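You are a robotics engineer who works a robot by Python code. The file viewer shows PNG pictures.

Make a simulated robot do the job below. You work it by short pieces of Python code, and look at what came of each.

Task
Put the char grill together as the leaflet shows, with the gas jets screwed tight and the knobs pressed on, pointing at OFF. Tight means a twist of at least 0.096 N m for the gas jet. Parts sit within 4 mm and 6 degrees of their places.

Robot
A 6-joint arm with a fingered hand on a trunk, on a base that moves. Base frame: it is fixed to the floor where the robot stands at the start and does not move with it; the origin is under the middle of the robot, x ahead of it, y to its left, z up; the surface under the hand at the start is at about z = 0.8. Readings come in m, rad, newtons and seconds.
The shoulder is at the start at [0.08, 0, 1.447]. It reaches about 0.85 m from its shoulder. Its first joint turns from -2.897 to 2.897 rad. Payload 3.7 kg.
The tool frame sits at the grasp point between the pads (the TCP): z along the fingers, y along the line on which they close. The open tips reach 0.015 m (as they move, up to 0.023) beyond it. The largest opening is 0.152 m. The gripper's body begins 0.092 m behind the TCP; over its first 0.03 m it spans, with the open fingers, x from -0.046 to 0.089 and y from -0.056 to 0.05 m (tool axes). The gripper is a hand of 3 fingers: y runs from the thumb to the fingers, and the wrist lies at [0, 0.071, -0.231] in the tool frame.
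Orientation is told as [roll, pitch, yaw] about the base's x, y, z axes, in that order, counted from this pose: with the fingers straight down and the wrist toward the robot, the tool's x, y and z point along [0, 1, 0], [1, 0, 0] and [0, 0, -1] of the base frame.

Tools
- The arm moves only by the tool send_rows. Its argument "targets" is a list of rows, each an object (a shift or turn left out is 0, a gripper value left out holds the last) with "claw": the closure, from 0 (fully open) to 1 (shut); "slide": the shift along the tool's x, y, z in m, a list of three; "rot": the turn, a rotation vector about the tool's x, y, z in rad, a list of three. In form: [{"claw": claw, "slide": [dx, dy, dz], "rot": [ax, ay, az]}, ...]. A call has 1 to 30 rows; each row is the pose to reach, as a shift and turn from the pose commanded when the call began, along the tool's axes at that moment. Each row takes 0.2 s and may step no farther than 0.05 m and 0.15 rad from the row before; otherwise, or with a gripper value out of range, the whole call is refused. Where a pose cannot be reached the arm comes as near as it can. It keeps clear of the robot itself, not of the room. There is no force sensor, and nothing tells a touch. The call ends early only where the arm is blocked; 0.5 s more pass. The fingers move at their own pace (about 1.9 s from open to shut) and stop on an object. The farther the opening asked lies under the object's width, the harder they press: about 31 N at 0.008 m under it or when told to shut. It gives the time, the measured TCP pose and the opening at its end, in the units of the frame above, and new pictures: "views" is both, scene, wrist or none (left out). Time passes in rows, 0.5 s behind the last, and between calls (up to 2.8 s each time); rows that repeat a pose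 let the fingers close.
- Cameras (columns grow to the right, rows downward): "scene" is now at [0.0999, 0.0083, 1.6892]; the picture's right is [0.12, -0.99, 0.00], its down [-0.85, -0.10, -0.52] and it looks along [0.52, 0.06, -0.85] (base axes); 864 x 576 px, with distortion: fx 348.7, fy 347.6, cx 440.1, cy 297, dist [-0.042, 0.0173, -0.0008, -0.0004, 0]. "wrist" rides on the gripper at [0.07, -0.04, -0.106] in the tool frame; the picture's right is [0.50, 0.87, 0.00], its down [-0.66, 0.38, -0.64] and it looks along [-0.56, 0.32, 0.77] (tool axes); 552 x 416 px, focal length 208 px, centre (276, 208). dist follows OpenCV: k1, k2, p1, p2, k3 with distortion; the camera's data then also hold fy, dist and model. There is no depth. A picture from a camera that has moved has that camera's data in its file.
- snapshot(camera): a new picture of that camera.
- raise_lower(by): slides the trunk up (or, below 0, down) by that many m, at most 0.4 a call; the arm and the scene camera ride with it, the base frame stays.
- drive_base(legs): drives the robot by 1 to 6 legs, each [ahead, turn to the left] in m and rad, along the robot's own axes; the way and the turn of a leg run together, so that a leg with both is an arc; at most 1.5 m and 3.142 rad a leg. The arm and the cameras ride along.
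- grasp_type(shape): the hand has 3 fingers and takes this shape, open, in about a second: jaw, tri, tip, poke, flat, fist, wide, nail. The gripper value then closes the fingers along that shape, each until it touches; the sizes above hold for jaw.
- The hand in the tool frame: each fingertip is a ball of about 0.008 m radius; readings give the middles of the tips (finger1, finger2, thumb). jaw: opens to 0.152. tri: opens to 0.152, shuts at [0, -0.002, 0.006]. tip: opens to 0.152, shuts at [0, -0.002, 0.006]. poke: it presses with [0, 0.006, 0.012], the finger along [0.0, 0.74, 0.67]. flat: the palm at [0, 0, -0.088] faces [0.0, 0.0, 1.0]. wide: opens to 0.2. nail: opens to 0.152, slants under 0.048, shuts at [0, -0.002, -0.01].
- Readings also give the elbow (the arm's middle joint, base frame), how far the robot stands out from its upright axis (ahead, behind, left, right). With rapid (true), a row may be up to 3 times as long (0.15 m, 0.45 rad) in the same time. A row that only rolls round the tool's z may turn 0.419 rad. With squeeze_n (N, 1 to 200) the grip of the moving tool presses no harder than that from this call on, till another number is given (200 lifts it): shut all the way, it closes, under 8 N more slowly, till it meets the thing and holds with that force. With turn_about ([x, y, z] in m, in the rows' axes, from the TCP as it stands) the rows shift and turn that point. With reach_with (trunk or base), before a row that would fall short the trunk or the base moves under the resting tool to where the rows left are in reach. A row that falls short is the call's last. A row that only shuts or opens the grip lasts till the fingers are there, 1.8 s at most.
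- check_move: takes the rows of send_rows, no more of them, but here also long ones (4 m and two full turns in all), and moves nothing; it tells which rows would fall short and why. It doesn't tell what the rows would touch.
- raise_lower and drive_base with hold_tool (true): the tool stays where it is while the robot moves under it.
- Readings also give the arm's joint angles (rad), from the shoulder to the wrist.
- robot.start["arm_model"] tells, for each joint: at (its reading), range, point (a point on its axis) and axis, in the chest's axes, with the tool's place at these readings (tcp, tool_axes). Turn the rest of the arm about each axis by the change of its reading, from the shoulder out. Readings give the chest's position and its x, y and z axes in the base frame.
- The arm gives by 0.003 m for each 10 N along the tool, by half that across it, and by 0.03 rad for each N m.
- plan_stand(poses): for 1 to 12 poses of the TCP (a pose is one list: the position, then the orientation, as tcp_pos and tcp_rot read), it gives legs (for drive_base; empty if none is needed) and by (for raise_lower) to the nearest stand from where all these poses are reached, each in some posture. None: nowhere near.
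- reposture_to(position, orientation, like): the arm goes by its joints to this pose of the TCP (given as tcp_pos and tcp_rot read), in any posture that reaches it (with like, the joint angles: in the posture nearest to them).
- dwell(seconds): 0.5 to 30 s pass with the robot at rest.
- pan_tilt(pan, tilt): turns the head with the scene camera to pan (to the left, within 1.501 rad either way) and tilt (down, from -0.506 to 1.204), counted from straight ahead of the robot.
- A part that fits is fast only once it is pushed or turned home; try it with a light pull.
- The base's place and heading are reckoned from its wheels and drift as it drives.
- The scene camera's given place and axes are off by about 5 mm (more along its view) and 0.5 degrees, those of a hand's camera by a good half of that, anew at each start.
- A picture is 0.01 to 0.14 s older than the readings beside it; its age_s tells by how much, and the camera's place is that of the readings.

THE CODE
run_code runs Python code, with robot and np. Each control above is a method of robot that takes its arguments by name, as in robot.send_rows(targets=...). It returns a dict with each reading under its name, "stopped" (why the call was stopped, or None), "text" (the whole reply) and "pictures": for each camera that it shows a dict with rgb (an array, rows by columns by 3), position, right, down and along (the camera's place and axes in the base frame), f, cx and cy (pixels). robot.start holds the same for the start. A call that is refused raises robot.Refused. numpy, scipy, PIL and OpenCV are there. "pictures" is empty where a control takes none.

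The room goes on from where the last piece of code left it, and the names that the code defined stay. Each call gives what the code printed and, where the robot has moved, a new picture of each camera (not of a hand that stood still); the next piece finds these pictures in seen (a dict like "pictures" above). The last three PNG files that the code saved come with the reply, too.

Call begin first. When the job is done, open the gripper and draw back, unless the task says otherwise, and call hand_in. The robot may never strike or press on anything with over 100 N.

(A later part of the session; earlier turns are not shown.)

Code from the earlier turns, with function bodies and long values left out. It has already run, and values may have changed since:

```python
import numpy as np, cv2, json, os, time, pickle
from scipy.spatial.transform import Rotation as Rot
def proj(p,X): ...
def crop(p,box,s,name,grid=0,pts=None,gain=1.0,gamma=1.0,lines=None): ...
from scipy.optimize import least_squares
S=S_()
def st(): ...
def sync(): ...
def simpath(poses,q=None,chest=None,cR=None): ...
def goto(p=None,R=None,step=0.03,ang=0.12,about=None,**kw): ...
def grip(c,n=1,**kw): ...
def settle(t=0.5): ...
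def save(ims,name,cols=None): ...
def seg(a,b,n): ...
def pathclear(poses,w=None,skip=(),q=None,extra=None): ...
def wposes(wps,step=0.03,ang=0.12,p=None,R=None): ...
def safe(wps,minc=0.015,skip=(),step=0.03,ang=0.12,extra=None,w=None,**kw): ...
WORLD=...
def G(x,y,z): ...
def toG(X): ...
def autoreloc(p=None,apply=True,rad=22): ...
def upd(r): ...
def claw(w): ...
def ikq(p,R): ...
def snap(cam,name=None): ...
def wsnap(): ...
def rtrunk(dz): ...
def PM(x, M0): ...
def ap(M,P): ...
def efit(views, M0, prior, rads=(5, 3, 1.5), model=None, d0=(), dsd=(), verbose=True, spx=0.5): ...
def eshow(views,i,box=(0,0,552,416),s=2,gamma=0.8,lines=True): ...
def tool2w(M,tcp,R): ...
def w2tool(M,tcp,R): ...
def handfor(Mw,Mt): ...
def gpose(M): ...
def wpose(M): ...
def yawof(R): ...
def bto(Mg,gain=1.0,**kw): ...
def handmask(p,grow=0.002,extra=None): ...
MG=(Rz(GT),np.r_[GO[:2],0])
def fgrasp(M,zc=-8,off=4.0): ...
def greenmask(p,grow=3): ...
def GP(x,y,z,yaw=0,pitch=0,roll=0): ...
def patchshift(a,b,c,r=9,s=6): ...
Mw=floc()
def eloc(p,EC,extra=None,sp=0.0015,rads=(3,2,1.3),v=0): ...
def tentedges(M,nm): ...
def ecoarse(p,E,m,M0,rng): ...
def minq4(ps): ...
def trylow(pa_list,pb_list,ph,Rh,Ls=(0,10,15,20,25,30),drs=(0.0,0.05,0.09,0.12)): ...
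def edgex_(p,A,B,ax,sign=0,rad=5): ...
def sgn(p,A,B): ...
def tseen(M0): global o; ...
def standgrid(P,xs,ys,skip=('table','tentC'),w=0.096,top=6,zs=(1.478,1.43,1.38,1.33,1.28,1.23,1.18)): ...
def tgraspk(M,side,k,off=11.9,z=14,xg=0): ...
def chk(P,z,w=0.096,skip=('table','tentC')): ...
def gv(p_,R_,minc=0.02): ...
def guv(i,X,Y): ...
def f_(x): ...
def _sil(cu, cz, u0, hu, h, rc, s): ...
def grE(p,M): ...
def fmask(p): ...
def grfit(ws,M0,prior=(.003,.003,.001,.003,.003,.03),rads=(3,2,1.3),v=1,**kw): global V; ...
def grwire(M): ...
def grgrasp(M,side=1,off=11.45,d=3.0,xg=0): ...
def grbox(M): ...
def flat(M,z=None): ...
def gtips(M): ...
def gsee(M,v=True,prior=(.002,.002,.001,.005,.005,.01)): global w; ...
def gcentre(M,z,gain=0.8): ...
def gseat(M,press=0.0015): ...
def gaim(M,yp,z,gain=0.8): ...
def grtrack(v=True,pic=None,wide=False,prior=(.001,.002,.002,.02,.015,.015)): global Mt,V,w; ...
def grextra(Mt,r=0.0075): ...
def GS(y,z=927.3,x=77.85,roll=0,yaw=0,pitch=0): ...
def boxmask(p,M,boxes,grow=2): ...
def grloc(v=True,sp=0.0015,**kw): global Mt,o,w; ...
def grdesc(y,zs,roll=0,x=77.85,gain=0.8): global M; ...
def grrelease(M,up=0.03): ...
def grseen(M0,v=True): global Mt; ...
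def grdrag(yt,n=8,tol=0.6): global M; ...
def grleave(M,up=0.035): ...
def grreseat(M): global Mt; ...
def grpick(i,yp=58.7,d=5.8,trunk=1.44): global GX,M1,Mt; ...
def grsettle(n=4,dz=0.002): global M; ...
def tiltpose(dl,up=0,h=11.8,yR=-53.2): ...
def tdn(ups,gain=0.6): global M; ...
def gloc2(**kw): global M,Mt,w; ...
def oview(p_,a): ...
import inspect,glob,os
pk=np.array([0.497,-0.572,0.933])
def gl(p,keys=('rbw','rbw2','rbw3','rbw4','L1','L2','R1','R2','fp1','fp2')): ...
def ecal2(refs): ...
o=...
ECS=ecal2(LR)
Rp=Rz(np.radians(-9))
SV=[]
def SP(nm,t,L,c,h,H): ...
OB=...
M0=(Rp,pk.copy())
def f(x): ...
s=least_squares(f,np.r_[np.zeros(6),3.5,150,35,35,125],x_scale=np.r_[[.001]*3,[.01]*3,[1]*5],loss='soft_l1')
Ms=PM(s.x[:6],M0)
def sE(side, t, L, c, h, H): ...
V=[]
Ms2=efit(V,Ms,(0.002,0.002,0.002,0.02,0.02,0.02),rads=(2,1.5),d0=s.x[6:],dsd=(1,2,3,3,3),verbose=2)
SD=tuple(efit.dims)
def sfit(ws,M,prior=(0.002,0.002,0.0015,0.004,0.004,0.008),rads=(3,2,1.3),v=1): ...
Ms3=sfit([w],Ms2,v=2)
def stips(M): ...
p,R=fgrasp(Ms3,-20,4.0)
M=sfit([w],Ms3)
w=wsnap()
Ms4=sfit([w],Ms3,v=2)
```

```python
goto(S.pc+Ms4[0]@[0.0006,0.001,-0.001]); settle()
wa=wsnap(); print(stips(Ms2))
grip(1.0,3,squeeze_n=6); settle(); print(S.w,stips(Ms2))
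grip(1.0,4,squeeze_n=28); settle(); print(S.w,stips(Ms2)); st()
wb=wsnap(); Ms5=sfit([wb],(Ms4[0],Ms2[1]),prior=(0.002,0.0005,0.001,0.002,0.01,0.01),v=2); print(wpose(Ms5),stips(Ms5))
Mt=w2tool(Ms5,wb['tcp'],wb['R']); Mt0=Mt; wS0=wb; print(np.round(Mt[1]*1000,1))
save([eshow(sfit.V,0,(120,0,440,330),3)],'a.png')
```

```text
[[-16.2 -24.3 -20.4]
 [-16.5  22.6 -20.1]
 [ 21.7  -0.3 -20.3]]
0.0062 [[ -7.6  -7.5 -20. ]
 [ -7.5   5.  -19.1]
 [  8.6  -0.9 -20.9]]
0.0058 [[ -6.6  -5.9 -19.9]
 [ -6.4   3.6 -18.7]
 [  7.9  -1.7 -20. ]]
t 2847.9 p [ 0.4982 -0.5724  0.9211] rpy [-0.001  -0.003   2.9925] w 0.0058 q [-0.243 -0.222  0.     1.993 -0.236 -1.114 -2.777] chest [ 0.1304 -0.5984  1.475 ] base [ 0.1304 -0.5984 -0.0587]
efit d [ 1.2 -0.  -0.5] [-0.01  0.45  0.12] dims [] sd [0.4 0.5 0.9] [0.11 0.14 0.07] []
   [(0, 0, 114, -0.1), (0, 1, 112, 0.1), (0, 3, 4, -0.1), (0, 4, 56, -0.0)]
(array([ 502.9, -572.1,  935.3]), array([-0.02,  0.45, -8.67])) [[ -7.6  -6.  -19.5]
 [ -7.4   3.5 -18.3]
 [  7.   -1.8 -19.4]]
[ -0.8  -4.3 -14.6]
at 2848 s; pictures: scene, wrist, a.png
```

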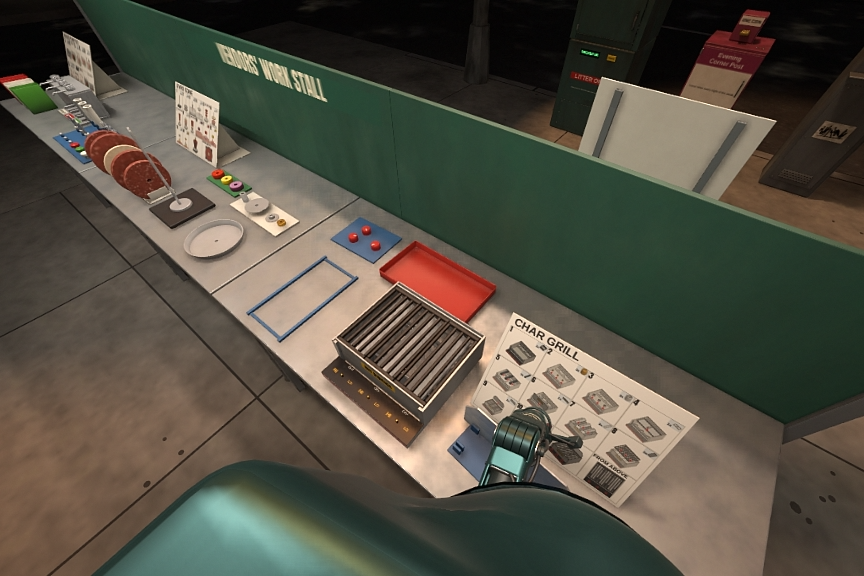

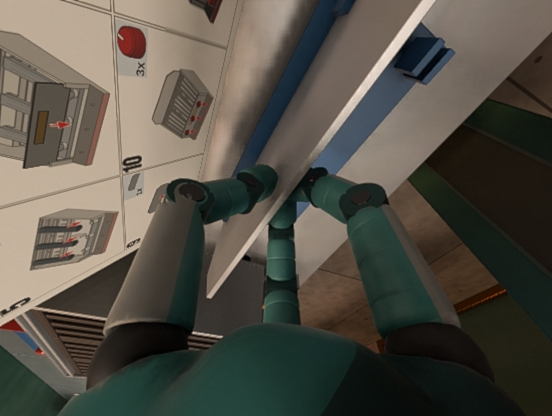

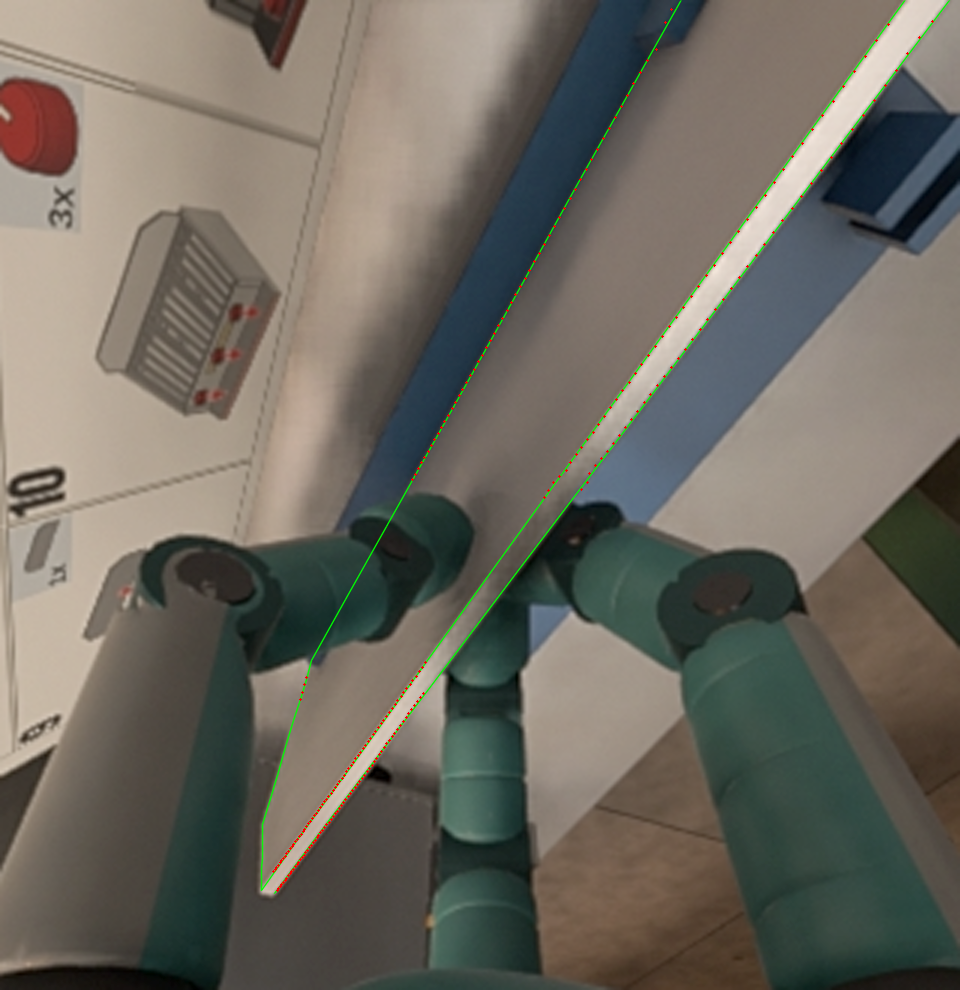

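```python
HM=handmask(wb).astype(bool); HM[215:305,205:262]=False
def shand(w,Mt,prior=(0.001,0.001,0.001,0.01,0.02,0.01),rads=(3,2,1.3),v=0):
    M=tool2w(Mt,w['tcp'],w['R']); shand.V=[(w,sE(1,*SD)[:5],greenmask(w,2)|HM)]
    M=efit(shand.V,M,prior,rads=rads,verbose=v); return w2tool(M,w['tcp'],w['R'])
def srep(w,Mt):
    d=Mt0[0].T@(Mt[1]-Mt0[1])*1000; r=np.degrees(Rot.from_matrix(Mt0[0].T@Mt[0]).as_rotvec())
    print('in hand: shift',np.round(d,1),'turn',np.round(r,2),'corner px',patchshift(wS0['rgb'],w['rgb'],(211,294),r=6,s=8),'w',S.w)
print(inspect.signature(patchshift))
Mt0=shand(wb,Mt,prior=(0.001,0.0004,0.001,0.002,0.01,0.01),v=2); Mt=Mt0
goto(S.pc+[0,0,0.008],step=0.004); settle(); w=wsnap(); Mt=shand(w,Mt,v=2); srep(w,Mt); print(np.round((S.p-S.pc)*1000,1))
save([eshow(shand.V,0,(120,0,440,330),3)],'a.png')
```

```text
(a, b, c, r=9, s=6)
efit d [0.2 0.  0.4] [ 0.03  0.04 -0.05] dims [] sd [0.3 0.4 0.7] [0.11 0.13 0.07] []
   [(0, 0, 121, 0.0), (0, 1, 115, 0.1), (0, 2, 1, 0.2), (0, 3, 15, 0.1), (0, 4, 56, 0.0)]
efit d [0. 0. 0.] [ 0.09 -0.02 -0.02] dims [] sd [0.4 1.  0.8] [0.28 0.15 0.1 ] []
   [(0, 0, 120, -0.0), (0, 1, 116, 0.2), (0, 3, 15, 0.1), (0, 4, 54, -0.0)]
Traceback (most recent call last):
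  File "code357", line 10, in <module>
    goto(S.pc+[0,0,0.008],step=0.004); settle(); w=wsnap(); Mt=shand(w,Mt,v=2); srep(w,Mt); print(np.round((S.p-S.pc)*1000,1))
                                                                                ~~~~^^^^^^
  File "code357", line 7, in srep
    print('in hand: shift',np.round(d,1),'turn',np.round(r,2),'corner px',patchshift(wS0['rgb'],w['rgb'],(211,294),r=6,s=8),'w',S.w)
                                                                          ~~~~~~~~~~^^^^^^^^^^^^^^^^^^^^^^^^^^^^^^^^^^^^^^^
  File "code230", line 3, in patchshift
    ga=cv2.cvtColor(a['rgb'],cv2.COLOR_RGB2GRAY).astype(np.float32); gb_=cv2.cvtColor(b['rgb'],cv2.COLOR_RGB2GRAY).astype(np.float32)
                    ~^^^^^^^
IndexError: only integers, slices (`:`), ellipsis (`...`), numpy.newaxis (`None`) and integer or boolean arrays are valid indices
at 2850 s; pictures: scene, wrist
```

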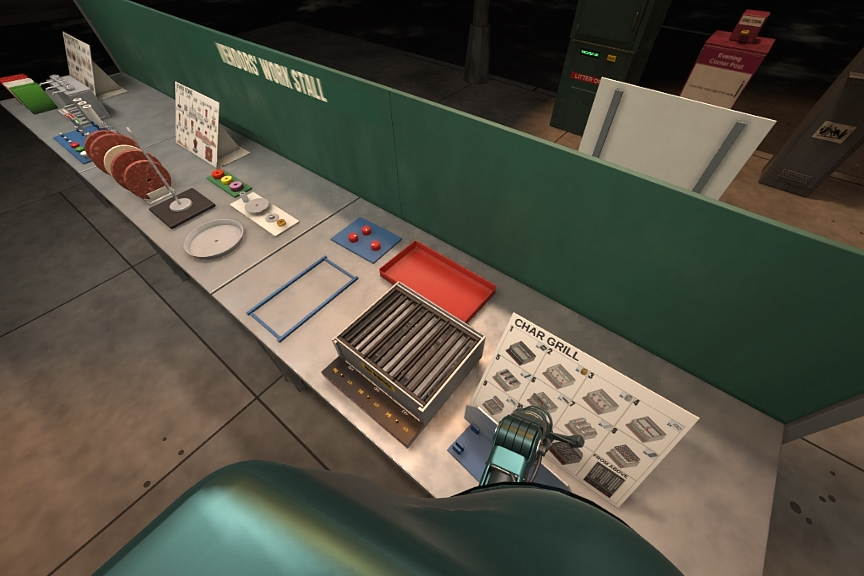

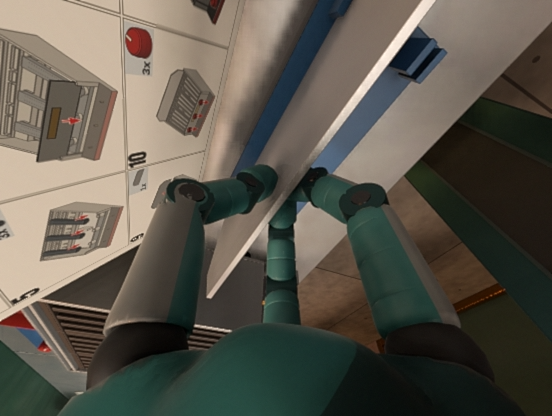

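```python
def srep(w,Mt):
    d=Mt0[0].T@(Mt[1]-Mt0[1])*1000; r=np.degrees(Rot.from_matrix(Mt0[0].T@Mt[0]).as_rotvec())
    print('in hand: shift',np.round(d,1),'turn',np.round(r,2),'corner px',patchshift(wS0,w,(211,294),r=6,s=8),'w',S.w)
goto(S.pc+[0,0,0.047],step=0.01); settle(); w=wsnap(); Mt=shand(w,Mt,v=1); srep(w,Mt); st()
WORLD.pop('splash')
pts=np.array([(0,y,z) for y in np.linspace(-150,150,21) for z in (-128,-100,-70,-40)],float)
SX=np.c_[ap(Mt,pts),np.full(len(pts),0.003)]
pA,RA=handfor(GP(205.8,0,1090),Mt)
path=[(np.array([0.545,-0.555,1.02]),None),(np.array([0.58,-0.53,1.085]),None),(np.array([0.60,-0.33,1.09]),RA),(pA,RA)]
ps=wposes(path); print(pathclear(ps,extra=SX),simpath(ps)[1:],minq4(ps)); 
for i in range(1,5): print(pathclear(wposes(path[:i]),extra=SX),ikq(path[i-1][0],path[i-1][1] if path[i-1][1] is not None else S.Rc))
```

```text
efit d [-0.   0.  -0.1] [ 0.06 -0.03 -0.02] dims [] sd [0.4 1.  0.8] [0.28 0.15 0.1 ] []
in hand: shift [ 0.  0. -0.] turn [ 0.15 -0.02 -0.04] corner px (-0.5, 0.5, 0.88) w 0.0058
t 2851.8 p [ 0.4977 -0.5724  0.9752] rpy [-0.001  -0.003   2.9925] w 0.0058 q [-0.241 -0.194  0.     2.182 -0.218 -1.325 -2.827] chest [ 0.1292 -0.5985  1.4736] base [ 0.1292 -0.5985 -0.0587]
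(0.0055, 'lrib1', 0.15) (np.float64(0.15017643418952265), np.float64(9.124217875703457e-06), np.float64(0.4562196534781864)) 0.3945988654364808
(0.0055, 'lrib1', 0.17) (array([-0.2773,  0.0045,  0.    ,  2.1635, -0.2364, -1.506 , -2.8353]), np.float64(0.1667093224813465))
(0.0055, 'lrib1', 0.15) (array([-0.3311,  0.2197,  0.    ,  2.1713, -0.2724, -1.7321, -2.8518]), np.float64(0.15017847871986767))
(0.0055, 'lrib1', 0.15) (array([-0.7734,  0.4952,  0.    ,  1.7248, -0.4657, -1.6593, -2.5581]), np.float64(0.34780256018705646))
(0.0055, 'lrib1', 0.15) (array([-0.8148,  1.1174,  0.    ,  0.3946, -0.5655, -1.0555, -2.1707]), np.float64(0.3596414566418921))
at 2852 s; pictures: scene, wrist
```

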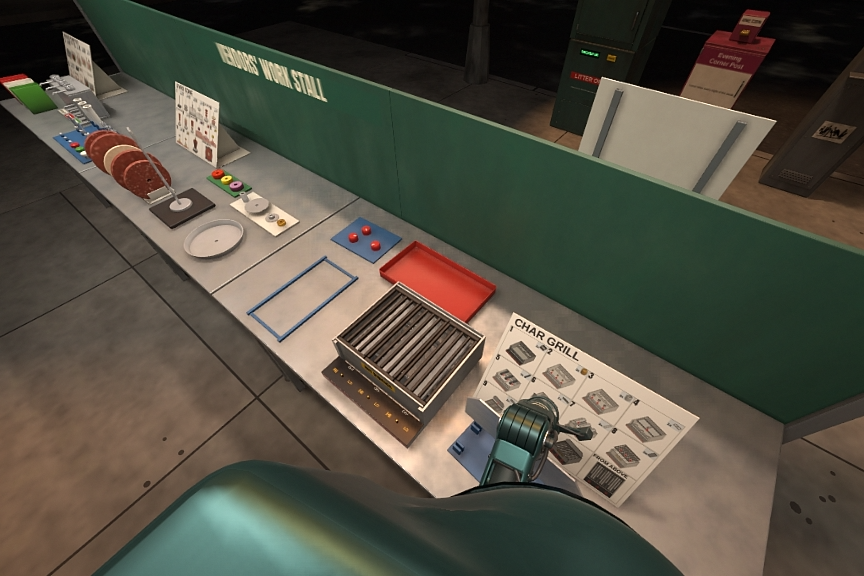

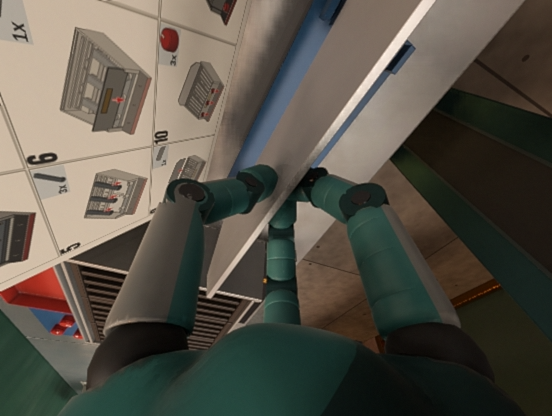

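```python
print(WORLD['lrib1'],WORLD['leaf'])
for path in ([(np.array([0.505,-0.56,1.03]),None),(np.array([0.54,-0.53,1.09]),None),(np.array([0.57,-0.33,1.095]),RA)],
             [(np.array([0.51,-0.565,1.02]),None),(np.array([0.555,-0.545,1.085]),None),(np.array([0.58,-0.33,1.095]),RA)],
             [(np.array([0.50,-0.55,1.04]),None),(np.array([0.52,-0.52,1.09]),None),(np.array([0.56,-0.33,1.095]),RA)]):
    ps=wposes(path); print(pathclear(ps,extra=SX),pathclear(ps,extra=SX,skip=('rack',)),simpath(ps)[1:],minq4(ps))
```

```text
(array([ 0.66 , -0.503,  0.85 ]), array([0.085, 0.003, 0.085]), array([[ 0.8764,  0.052 , -0.4788],
       [-0.0456,  0.9986,  0.0249],
       [ 0.4794,  0.    ,  0.8776]])) (array([ 0.6399, -0.6266,  0.9323]), array([0.212, 0.153, 0.004]), array([[-0.0477,  0.4833, -0.8742],
       [-0.9989, -0.0239,  0.0413],
       [-0.0009,  0.8751,  0.4839]]))
(0.0258, 'lrib1', 0.16) (0.0258, 'lrib1', 0.16) (np.float64(0.15684138768771883), np.float64(7.6059302938341724e-06), np.float64(0.117412915937821)) 1.8339780409014235
(0.0225, 'lrib1', 0.12) (0.0225, 'lrib1', 0.12) (np.float64(0.1236338504635821), np.float64(4.935817956618179e-06), np.float64(0.09488281724234016)) 1.8015037250957942
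(0.0282, 'lrib1', 0.18) (0.0282, 'lrib1', 0.18) (np.float64(0.1770655306435105), np.float64(8.751115374671347e-06), np.float64(0.09593008649117318)) 1.8653717135165484
at 2852 s; pictures: none, as the robot has not moved
```

```python
safe(path,minc=0.02,extra=SX,step=0.02,ang=0.05); settle()
w=wsnap(); Mt=shand(w,Mt,v=1); srep(w,Mt)
r=robot.raise_lower(by=-0.08,hold_tool=True); upd(r); print(r['stopped']); settle(); sync(); st()
pA,RA=handfor(GP(205.8,-3,1090),Mt)
safe([(pA,RA)],minc=0.015,extra=SX,step=0.015,ang=0.03); settle(); st()
w=wsnap(); Mt=shand(w,Mt,v=2); srep(w,Mt)
save([crop(w,(160,0,440,320),3.2,None,gamma=0.8),crop(w,(160,0,440,320),3.2,None,gamma=0.8,lines=gl(w)+efit.lines[0])],'a.png')
```

```text
efit d [ 0.  -0.1 -0.4] [-0.12  0.04 -0.02] dims [] sd [0.3 1.  0.8] [0.29 0.14 0.1 ] []
in hand: shift [ 0.  -0.1 -0.4] turn [ 0.03  0.02 -0.07] corner px (5.75, -8.0, 0.59) w 0.0058
None
t 2858.8 p [ 0.5605 -0.3329  1.0963] rpy [0.003  0.004  3.0965] w 0.0058 q [-0.833  0.574  0.     1.97  -0.539 -1.963 -2.684] chest [ 0.1299 -0.5965  1.3987] base [ 0.1299 -0.5965 -0.0587]
t 2862.5 p [ 0.7014 -0.2118  1.0746] rpy [0.003  0.004  3.0965] w 0.0057 q [-0.812  1.065  0.     0.799 -0.496 -1.358 -2.365] chest [ 0.1302 -0.5962  1.3987] base [ 0.1302 -0.5962 -0.0587]
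efit d [ 0.  -0.1 -0.2] [-0.21  0.03  0.09] dims [] sd [0.3 1.  0.8] [0.27 0.13 0.1 ] []
   [(0, 0, 122, 0.1), (0, 1, 117, -0.1), (0, 2, 3, 0.1), (0, 3, 18, -0.0), (0, 4, 57, -0.0)]
in hand: shift [ 0.1 -0.1 -0.6] turn [-0.18  0.04  0.02] corner px (0.5, -0.5, 0.58) w 0.0057
at 2862 s; pictures: scene, wrist, a.png
```

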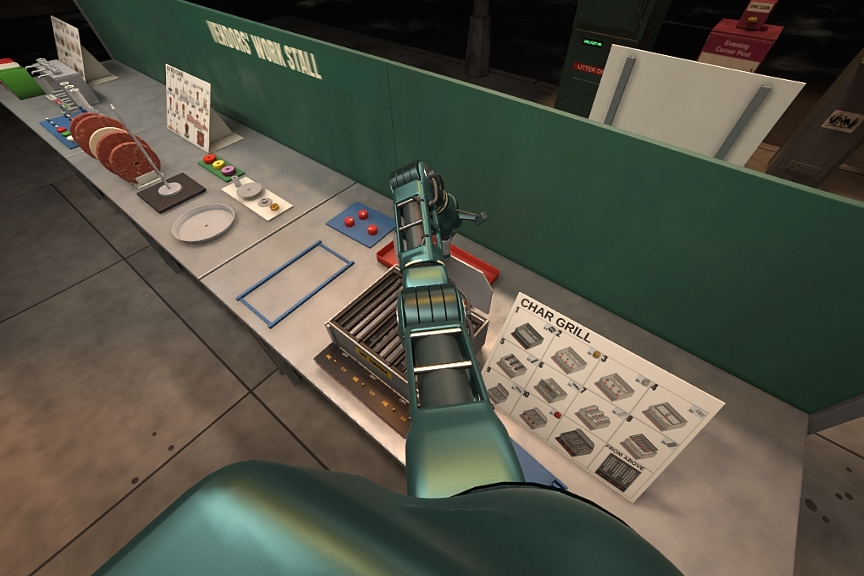

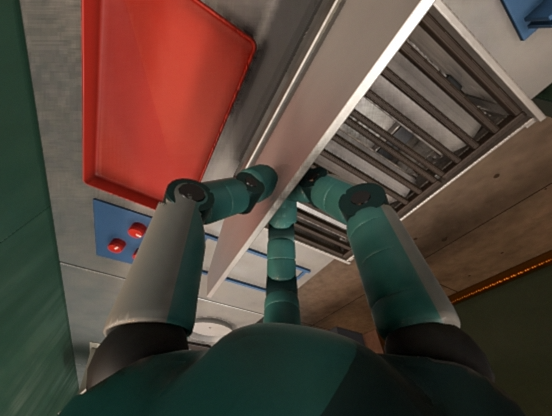

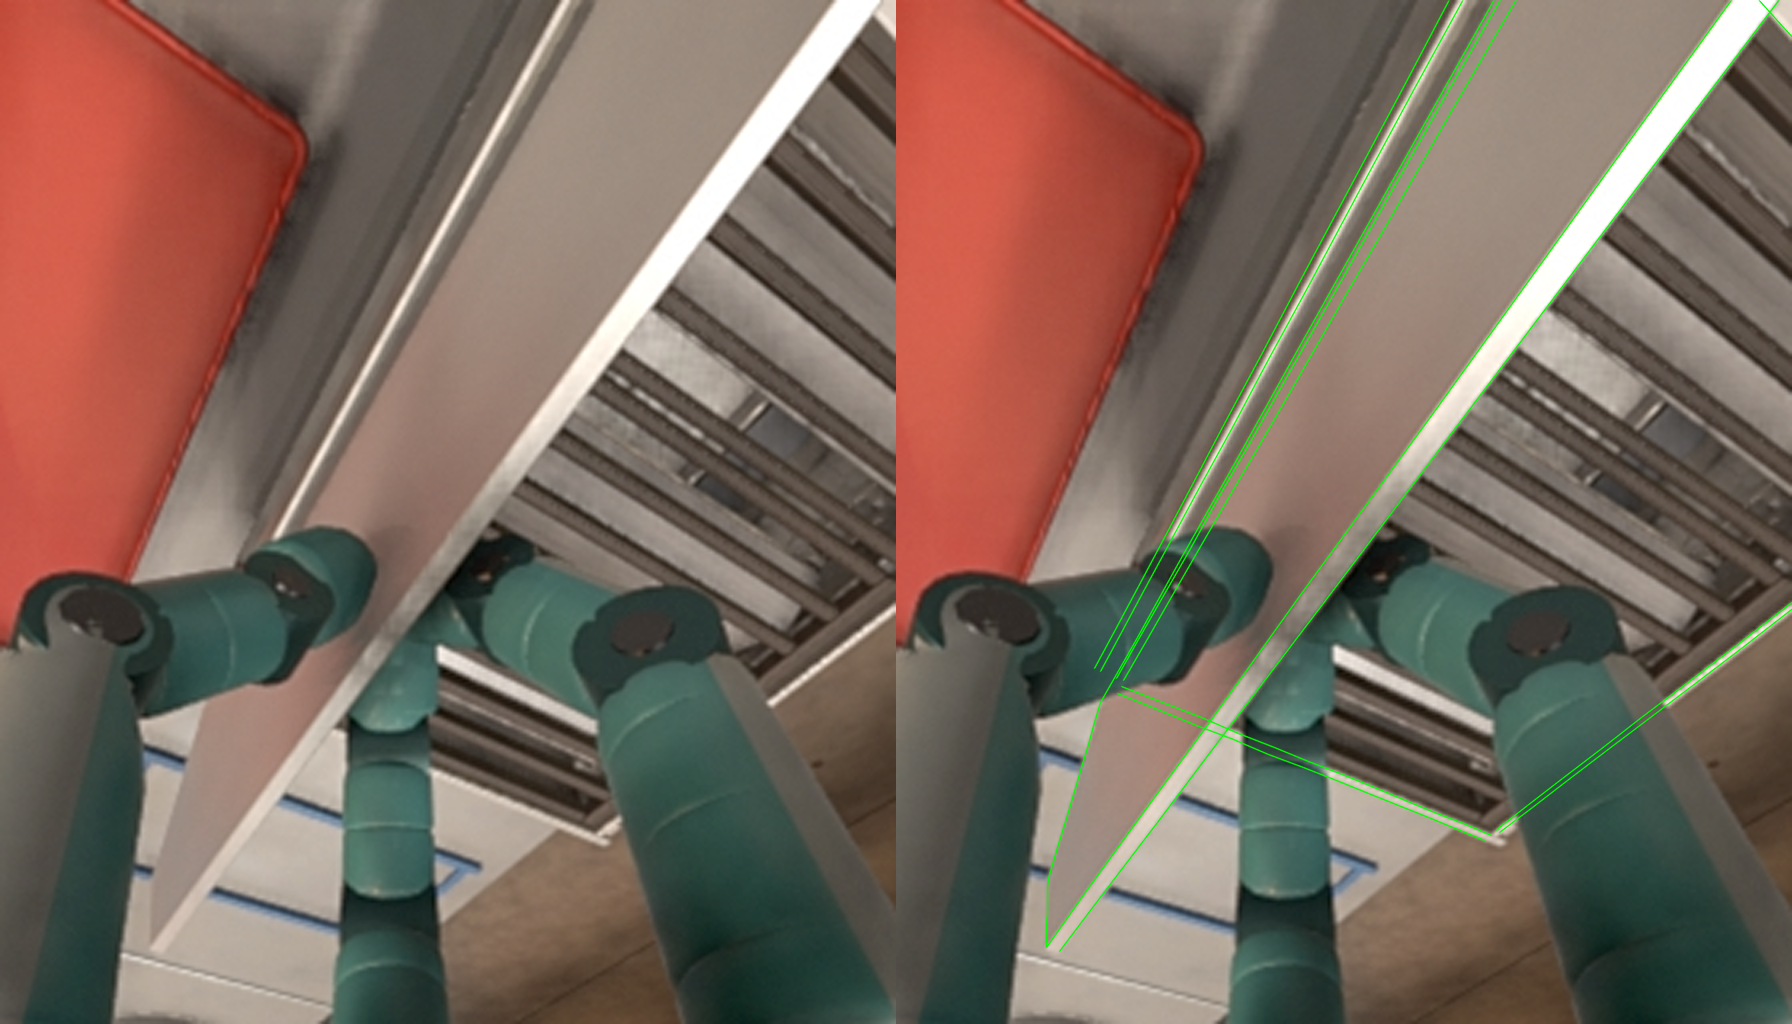

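```python
def smask(w,Mt,grow=1):
    M=tool2w(Mt,w['tcp'],w['R']); t,L,c,h,H=SD; m=np.zeros((416,552),np.uint8)
    ring=[(-(L-c),0),(L-c,0),(L,-h),(L,-H),(-L,-H),(-L,-h)]
    P=np.vstack([seg(*ap(M,[(x,*a),(x,*b)]),10) for x in (t/2,-t/2) for a,b in zip(ring,ring[1:]+ring[:1])])
    P=P[(P-w['position'])@w['along']>0.02]; U=proj(w,P)
    cv2.fillConvexPoly(m,cv2.convexHull(np.round(U).astype(np.int32)),1)
    return cv2.dilate(m,np.ones((2*grow+1,)*2,np.uint8))>0
ECS2=dict(ECS); ECS2['R2']=(np.array([-42,-159.5,934.5]),np.array([197,-159.5,934.5]),-1)
for k in ('rbw','rbw2'): ECS2.pop(k)
def sloc(v=0,w=None,prior=(0.0005,0.0003,0.0008,0.006,0.01,0.005)):
    global o,Mt,Mw
    w=snap('wrist') if w is None else w
    o=eloc(w,ECS2,sp=0.001,v=v,xm=smask(w,Mt)); Mt=shand(o,Mt,prior=prior,rads=(2,1.3),v=v); Mw=tool2w(Mt,o['tcp'],o['R']); t,L,c,h,H=SD
    print('dx',np.round(o['dx'][:3]*1000,1),np.round(np.degrees(o['dx'][3:]),2),o['F'],'| bottom L',np.round(toG(ap(Mw,(0,L,-H))[0])*1000,1),'R',np.round(toG(ap(Mw,(0,-L,-H))[0])*1000,1),'top',np.round(toG(Mw[1])*1000,1),gpose(Mw)[1],'lag',np.round((S.p-S.pc)*1000,1))
    srep(o,Mt); return o
o=sloc(v=2)
sc=snap('scene'); sc=autoreloc(sc,apply=False)
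def sl_(p,M): return [proj(p,seg(*ap(M,e[:2]),6)) for e in sE(-1,*SD)+sE(1,*SD)[5:]]
save([crop(sc,(440,250,510,330),9,None,gamma=0.8),crop(sc,(440,250,510,330),9,None,gamma=0.8,lines=gl(sc)+sl_(sc,Mw))],'a.png')
```

```text
efit d [ 0.  -0.4  0.7] [0.07 0.11 0.07] dims [] sd [0.2 0.4 0.3] [0.08 0.08 0.07] []
   [(0, 0, 56, 0.0), (0, 1, 57, -0.0), (0, 2, 41, 0.2), (0, 3, 40, -0.3), (0, 4, 19, 0.2), (0, 5, 18, -0.1), (0, 6, 53, -0.4), (0, 7, 55, 0.8)]
efit d [-0.  0. -0.] [-0.02  0.    0.  ] dims [] sd [0.2 0.3 0.6] [0.21 0.11 0.07] []
   [(0, 0, 122, 0.1), (0, 1, 118, -0.1), (0, 2, 3, 0.1), (0, 3, 18, -0.0), (0, 4, 57, -0.0)]
dx [ 0.8 -0.7 -0.7] [-0.07 -0.11 -0.07] ['8 edges'] | bottom L [204.8 146.7 956.1] R [ 205.3 -158.1  958.8] top [ 205.1   -4.6 1087.5] [-0.5   0.02  0.1 ] lag [-2.2 -0.8 -0.7]
in hand: shift [ 0.1 -0.1 -0.6] turn [-0.2   0.04  0.02] corner px (0.5, -0.5, 0.59) w 0.0057
reloc: 1104 of 1360, median 0.44 px, base shift [-0.1  0.1] turn 0.0001
at 2862 s; pictures: a.png
```

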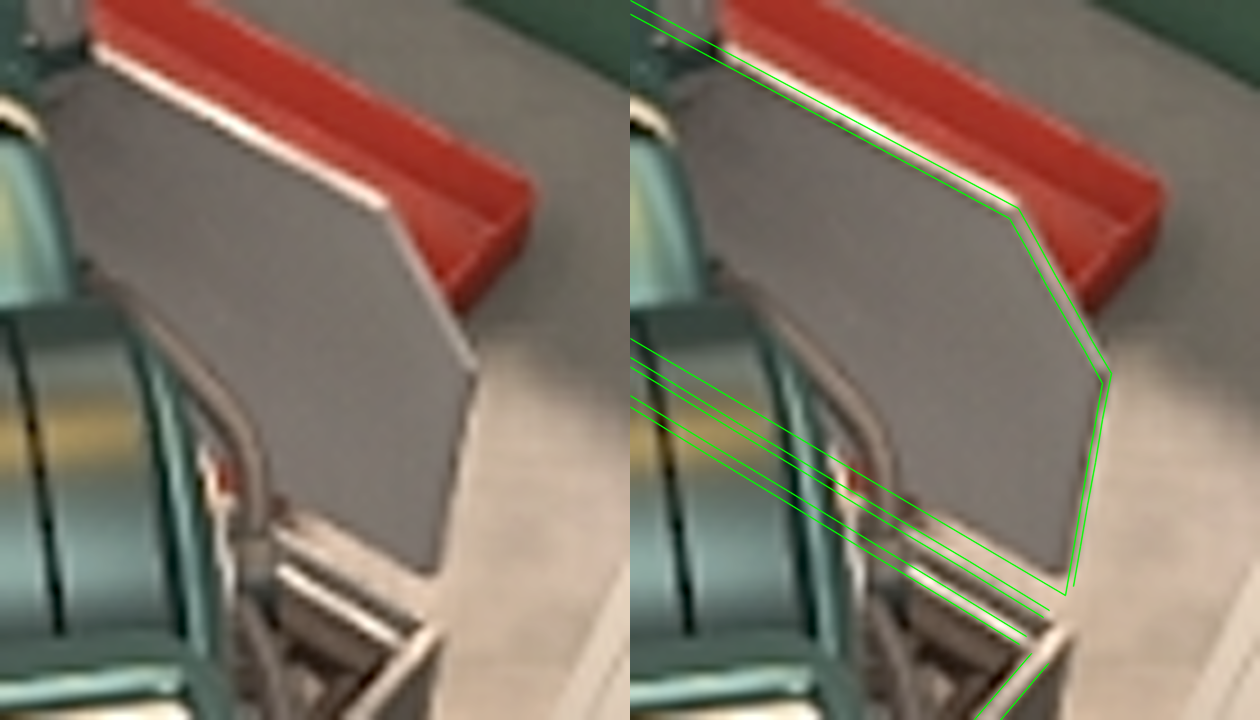

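```python
def SPose(x,y,z,roll,yaw=0,pitch=0):
    R=GP(0,0,0,yaw,pitch,roll)[0]; return (R,G(x/1000,y/1000,z/1000)-R@np.array([0,SD[1],-SD[4]])/1000)
bto(SPose(205.8,148.3,950,-1.5),step=0.004); settle(); o=sloc()
zL=toG(ap(Mw,(0,SD[1],-SD[4]))[0])[2]
rtrunk(0.9395-zL); o=sloc()
sc=autoreloc(snap('scene'),apply=False)
save([crop(o,(220,0,380,190),4,None,gamma=0.8),crop(sc,(440,250,510,330),9,None,gamma=0.8,lines=gl(sc)+sl_(sc,Mw))],'a.png')
```

```text
dx [-0.4 -1.1 -0.6] [-0.08 -0.05 -0.04] ['7 edges'] | bottom L [206.3 150.6 952.1] R [ 206.9 -154.2  957.3] top [ 206.5    0.4 1084.7] [-0.99 -0.06  0.12] lag [ 0.9  0.1 -1.6]
in hand: shift [ 0.1 -0.1 -0.4] turn [-0.1   0.07  0.03] corner px (0.5, -0.25, 0.6) w 0.0057
dx [ 1.  -1.9  0.2] [-0.06  0.03  0.01] ['7 edges'] | bottom L [207.2 150.2 940.1] R [ 208.1 -154.6  944.8] top [ 207.5   -0.2 1072.5] [-0.9  -0.04  0.17] lag [-0.9  0.4 -1.6]
in hand: shift [ 0.2 -0.1 -0.2] turn [-0.03  0.01  0.02] corner px (0.5, -0.25, 0.58) w 0.0057
reloc: 1098 of 1360, median 0.47 px, base shift [0.  0.1] turn 0.0000
at 2865 s; pictures: scene, wrist, a.png
```

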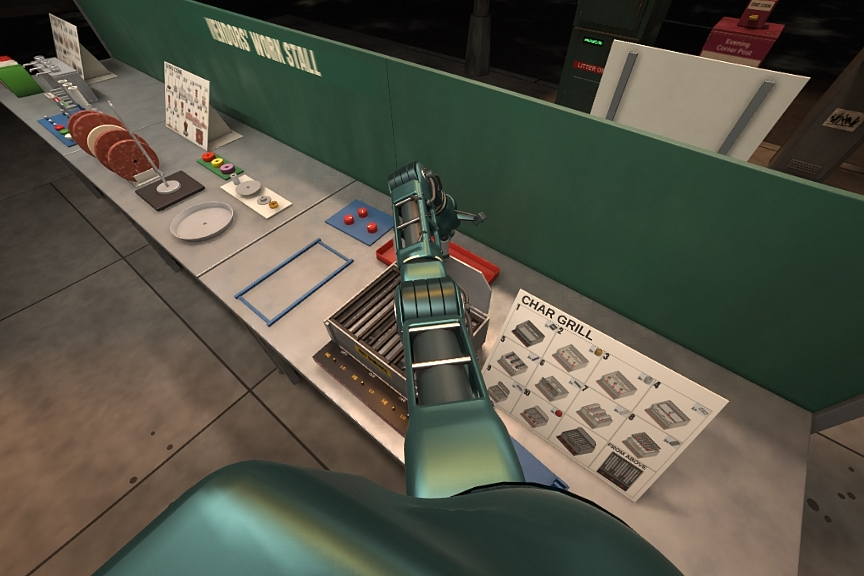

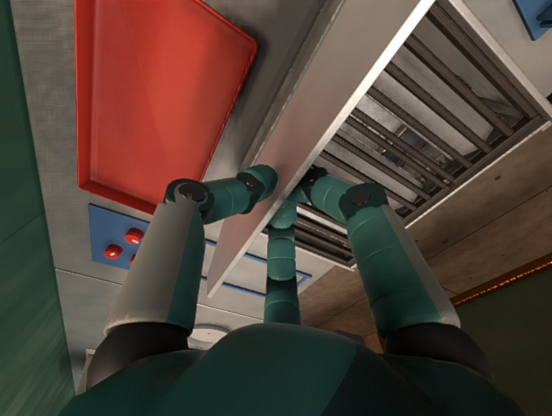

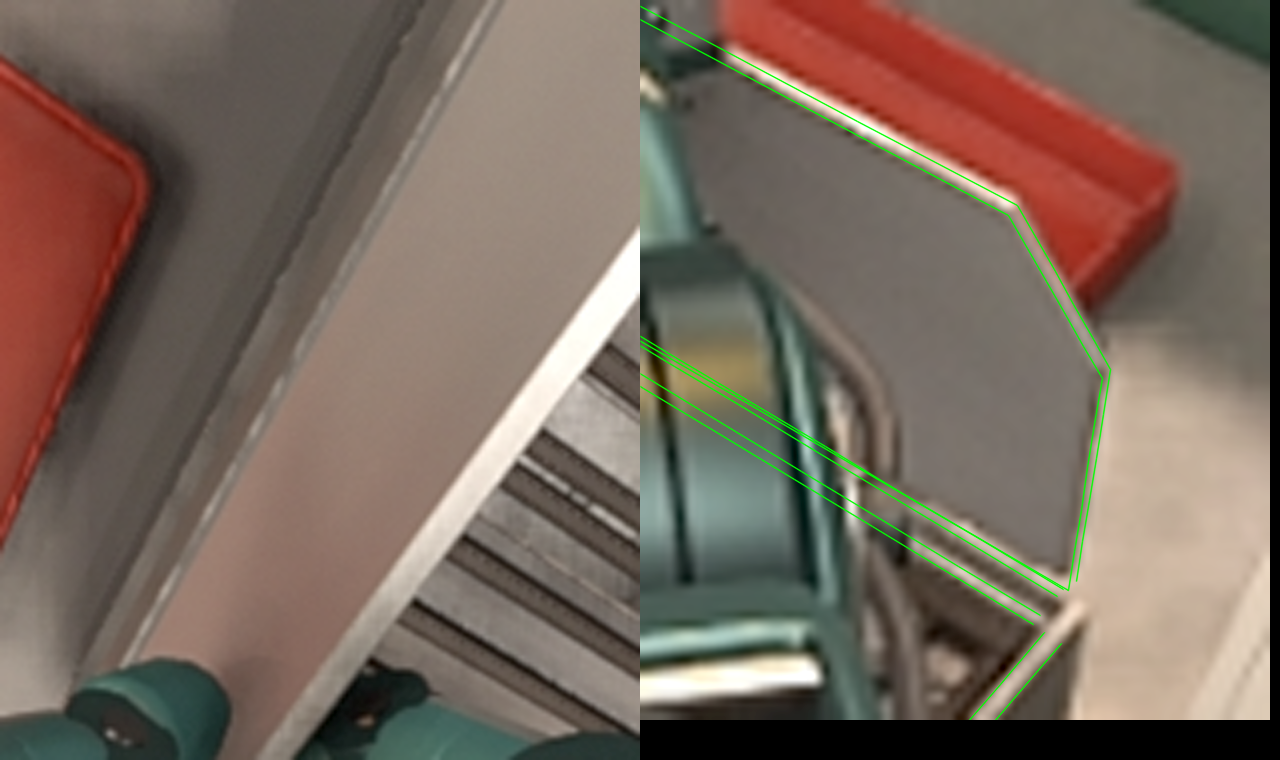

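```python
bto(SPose(205.8,148.0,939.5,-1.6),gain=0.85,step=0.004); settle(); o=sloc()
sc=autoreloc(snap('scene'),apply=False)
save([crop(o,(220,0,380,190),4,None,gamma=0.8),crop(sc,(440,250,510,330),9,None,gamma=0.8,lines=gl(sc)+sl_(sc,Mw))],'a.png')
```

```text
dx [ 0.4 -0.4 -0.4] [-0.02 -0.13 -0.08] ['8 edges'] | bottom L [204.4 148.1 938.8] R [ 205.2 -156.6  948. ] top [ 205.2   -0.3 1073.4] [-1.72  0.15  0.16] lag [-0.5 -1.  -1.3]
in hand: shift [ 0.1 -0.1 -0.4] turn [-0.1   0.08  0.05] corner px (0.5, -0.25, 0.59) w 0.0057
reloc: 1082 of 1351, median 0.46 px, base shift [-0.   0.2] turn 0.0000
at 2867 s; pictures: scene, wrist, a.png
```

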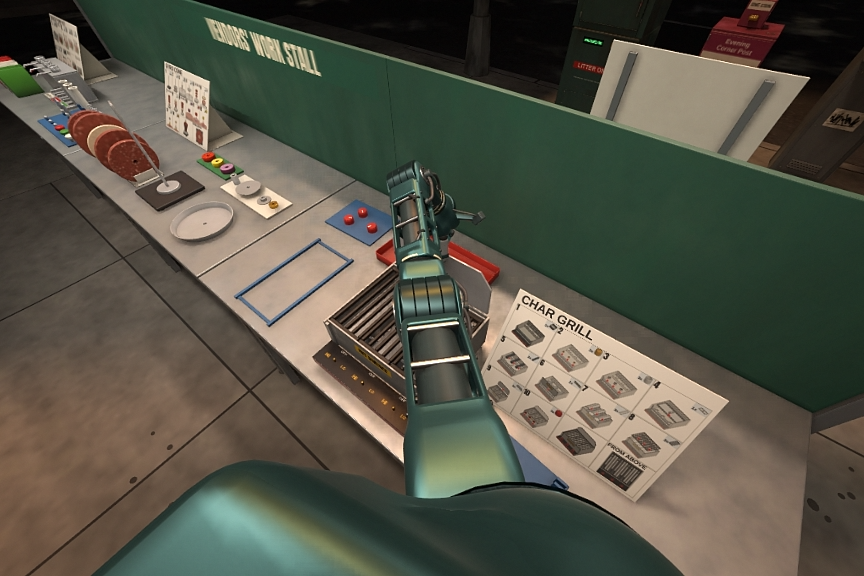

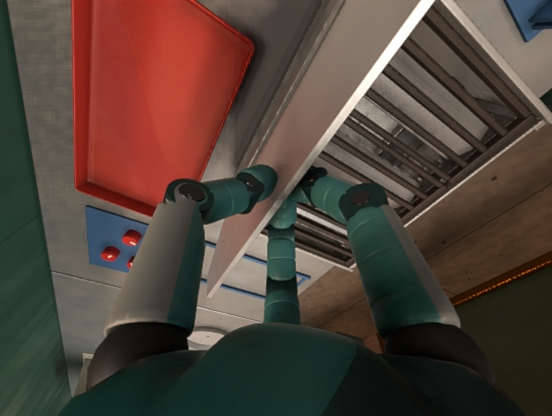

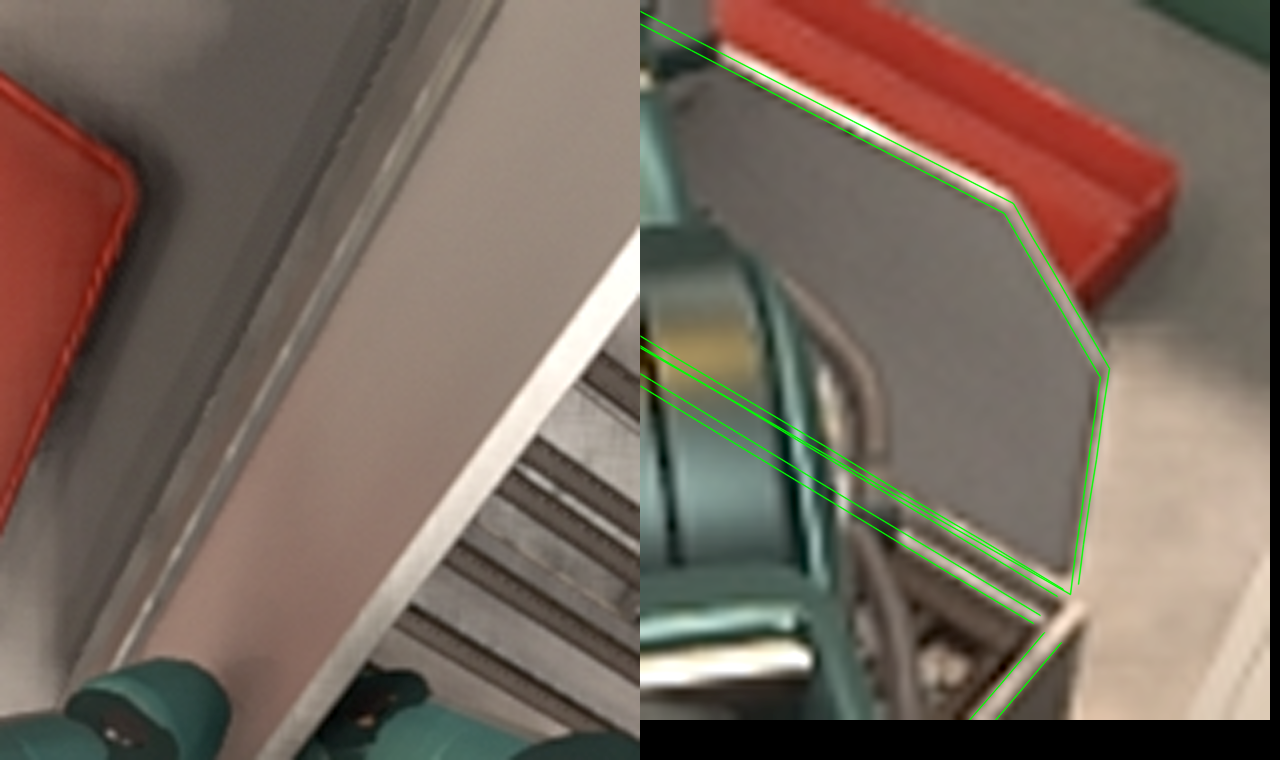

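```python
for dz in (-0.006,-0.005):
    rtrunk(dz); o=sloc()
sc=autoreloc(snap('scene'),apply=False)
save([crop(o,(220,0,380,190),4,None,gamma=0.8),crop(sc,(440,250,510,330),9,None,gamma=0.8,lines=gl(sc)+sl_(sc,Mw))],'a.png')
```

```text
dx [ 0.8 -1.  -0.1] [-0.08 -0.05 -0.15] ['8 edges'] | bottom L [205.7 147.7 933.7] R [ 206.7 -157.   942.6] top [ 205.8   -0.9 1068.1] [-1.66 -0.16  0.2 ] lag [-0.9 -0.2 -1.1]
in hand: shift [ 0.2 -0.1 -0.3] turn [-0.14 -0.2   0.1 ] corner px (0.25, 0.0, 0.59) w 0.0057
dx [ 1.1 -0.5  0.2] [-0.01 -0.04  0.02] ['7 edges'] | bottom L [206.8 147.6 928. ] R [ 208.8 -157.   939. ] top [ 206.3    0.  1063.4] [-2.08 -0.68  0.38] lag [-0.4  0.  -1.8]
in hand: shift [ 0.2 -0.1 -0.2] turn [-0.41 -0.79  0.22] corner px (0.25, -0.25, 0.59) w 0.0057
reloc: 1097 of 1368, median 0.45 px, base shift [-0.1  0.1] turn 0.0000
at 2869 s; pictures: scene, wrist, a.png
```

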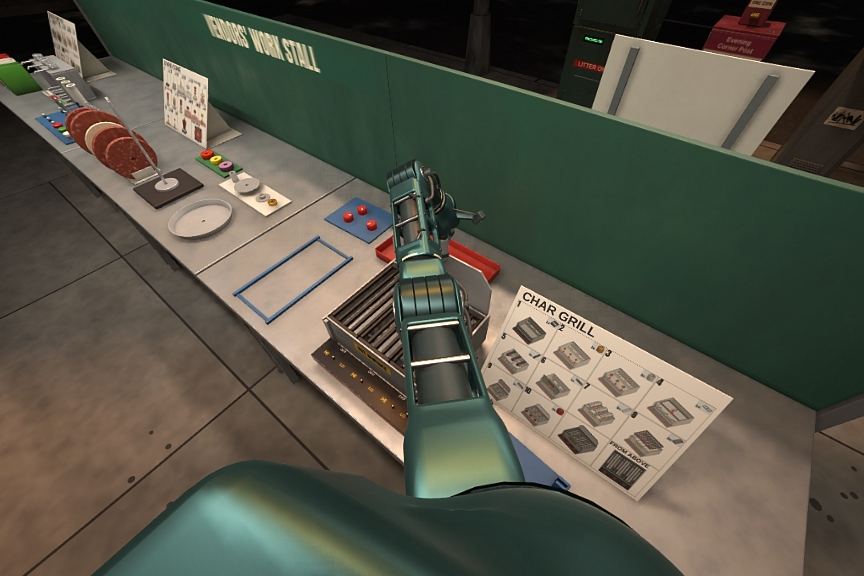

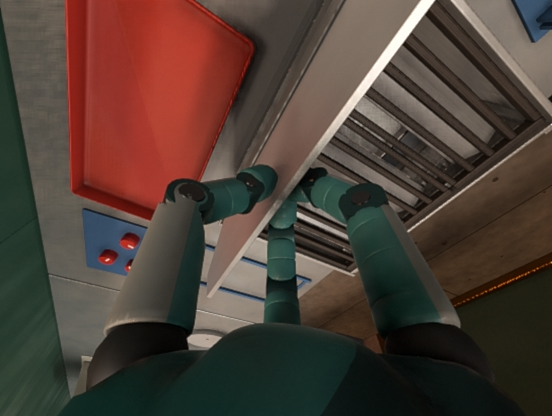

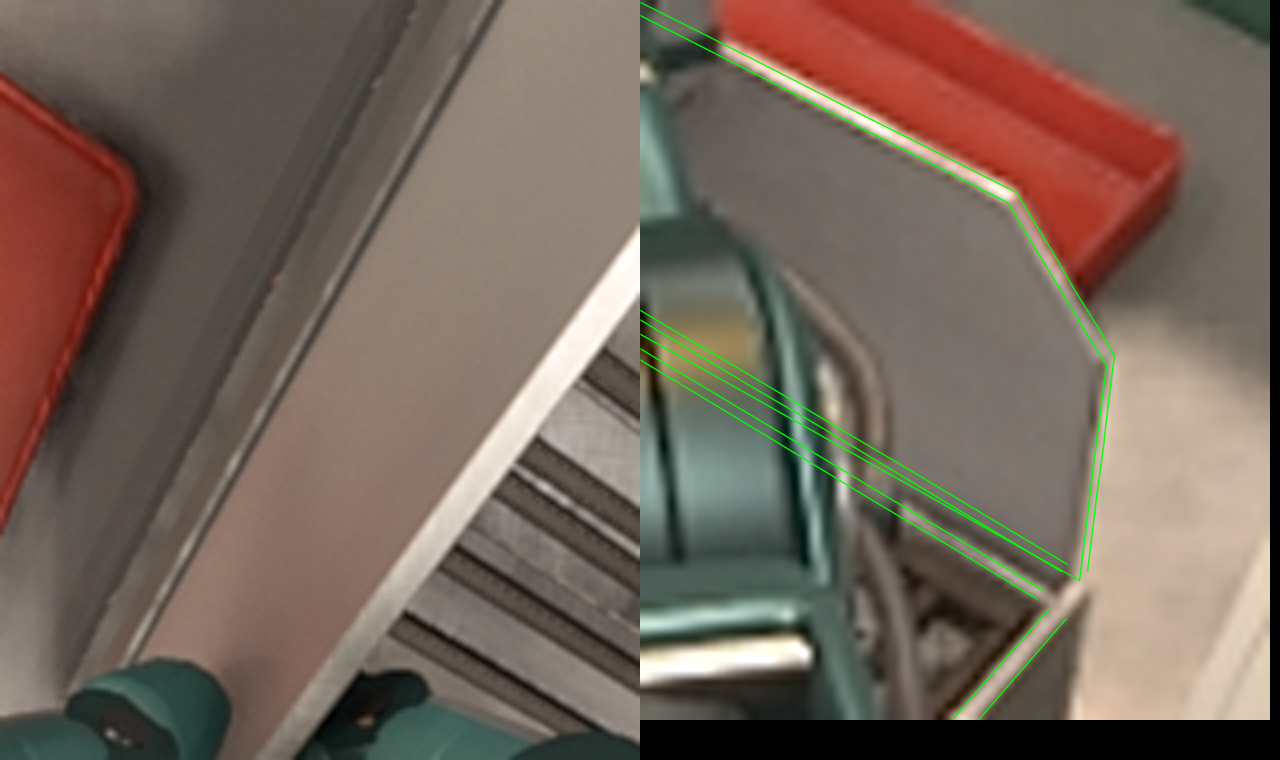

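```python
def shand(w,Mt,prior=(0.001,0.001,0.001,0.01,0.02,0.01),rads=(3,2,1.3),v=0):
    M=tool2w(Mt,w['tcp'],w['R']); E=sE(1,*SD)[:5]; E[4]=E[4]+({'sign':-1},)
    if shand.nobottom: E=E[:4]
    shand.V=[(w,E,greenmask(w,2)|HM)]
    M=efit(shand.V,M,prior,rads=rads,verbose=v); return w2tool(M,w['tcp'],w['R'])
shand.nobottom=False
Mt=Mt0; o=sloc(v=2)
goto(S.pc+MG[0]@[0,0.0042,0],step=0.002); settle(); o=sloc()
sc=autoreloc(snap('scene'),apply=False)
save([crop(o,(220,0,380,190),4,None,gamma=0.8),crop(sc,(460,280,500,330),15,None,gamma=0.8)],'a.png')
```

```text
efit d [-0.6 -0.3 -0.2] [ 0.01  0.04 -0.01] dims [] sd [0.2 0.4 0.3] [0.08 0.08 0.08] []
   [(0, 1, 18, 0.0), (0, 2, 45, 0.2), (0, 3, 44, -0.3), (0, 4, 21, 0.1), (0, 5, 22, -0.1), (0, 6, 53, -0.5), (0, 7, 46, 0.8)]
efit d [ 0.1 -0.  -0.4] [-0.14 -0.06  0.09] dims [] sd [0.2 0.3 0.6] [0.21 0.11 0.07] []
   [(0, 0, 122, 0.1), (0, 1, 117, -0.1), (0, 2, 2, -0.0), (0, 3, 17, -0.0), (0, 4, 57, -0.0)]
dx [ 1.1 -0.5  0.2] [-0.01 -0.04  0.01] ['7 edges'] | bottom L [205.5 148.3 928.5] R [ 206.7 -156.3  938.1] top [ 206.2    0.1 1063.2] [-1.81  0.04  0.24] lag [-0.4  0.  -1.8]
in hand: shift [ 0.1 -0.  -0.4] turn [-0.14 -0.07  0.09] corner px (0.25, -0.25, 0.59) w 0.0057
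dx [ 0.6 -1.2  0. ] [ 0.02 -0.08  0.01] ['8 edges'] | bottom L [204.7 151.6 927.3] R [ 206.5 -153.1  937.7] top [ 204.8    3.7 1062.5] [-1.96 -0.35  0.34] lag [-1.6 -0.3 -1.6]
in hand: shift [ 0.2 -0.  -0.3] turn [-0.32 -0.42  0.19] corner px (0.25, -0.25, 0.62) w 0.0057
reloc: 1088 of 1354, median 0.45 px, base shift [-0.1  0.1] turn 0.0000
at 2870 s; pictures: scene, wrist, a.png
```

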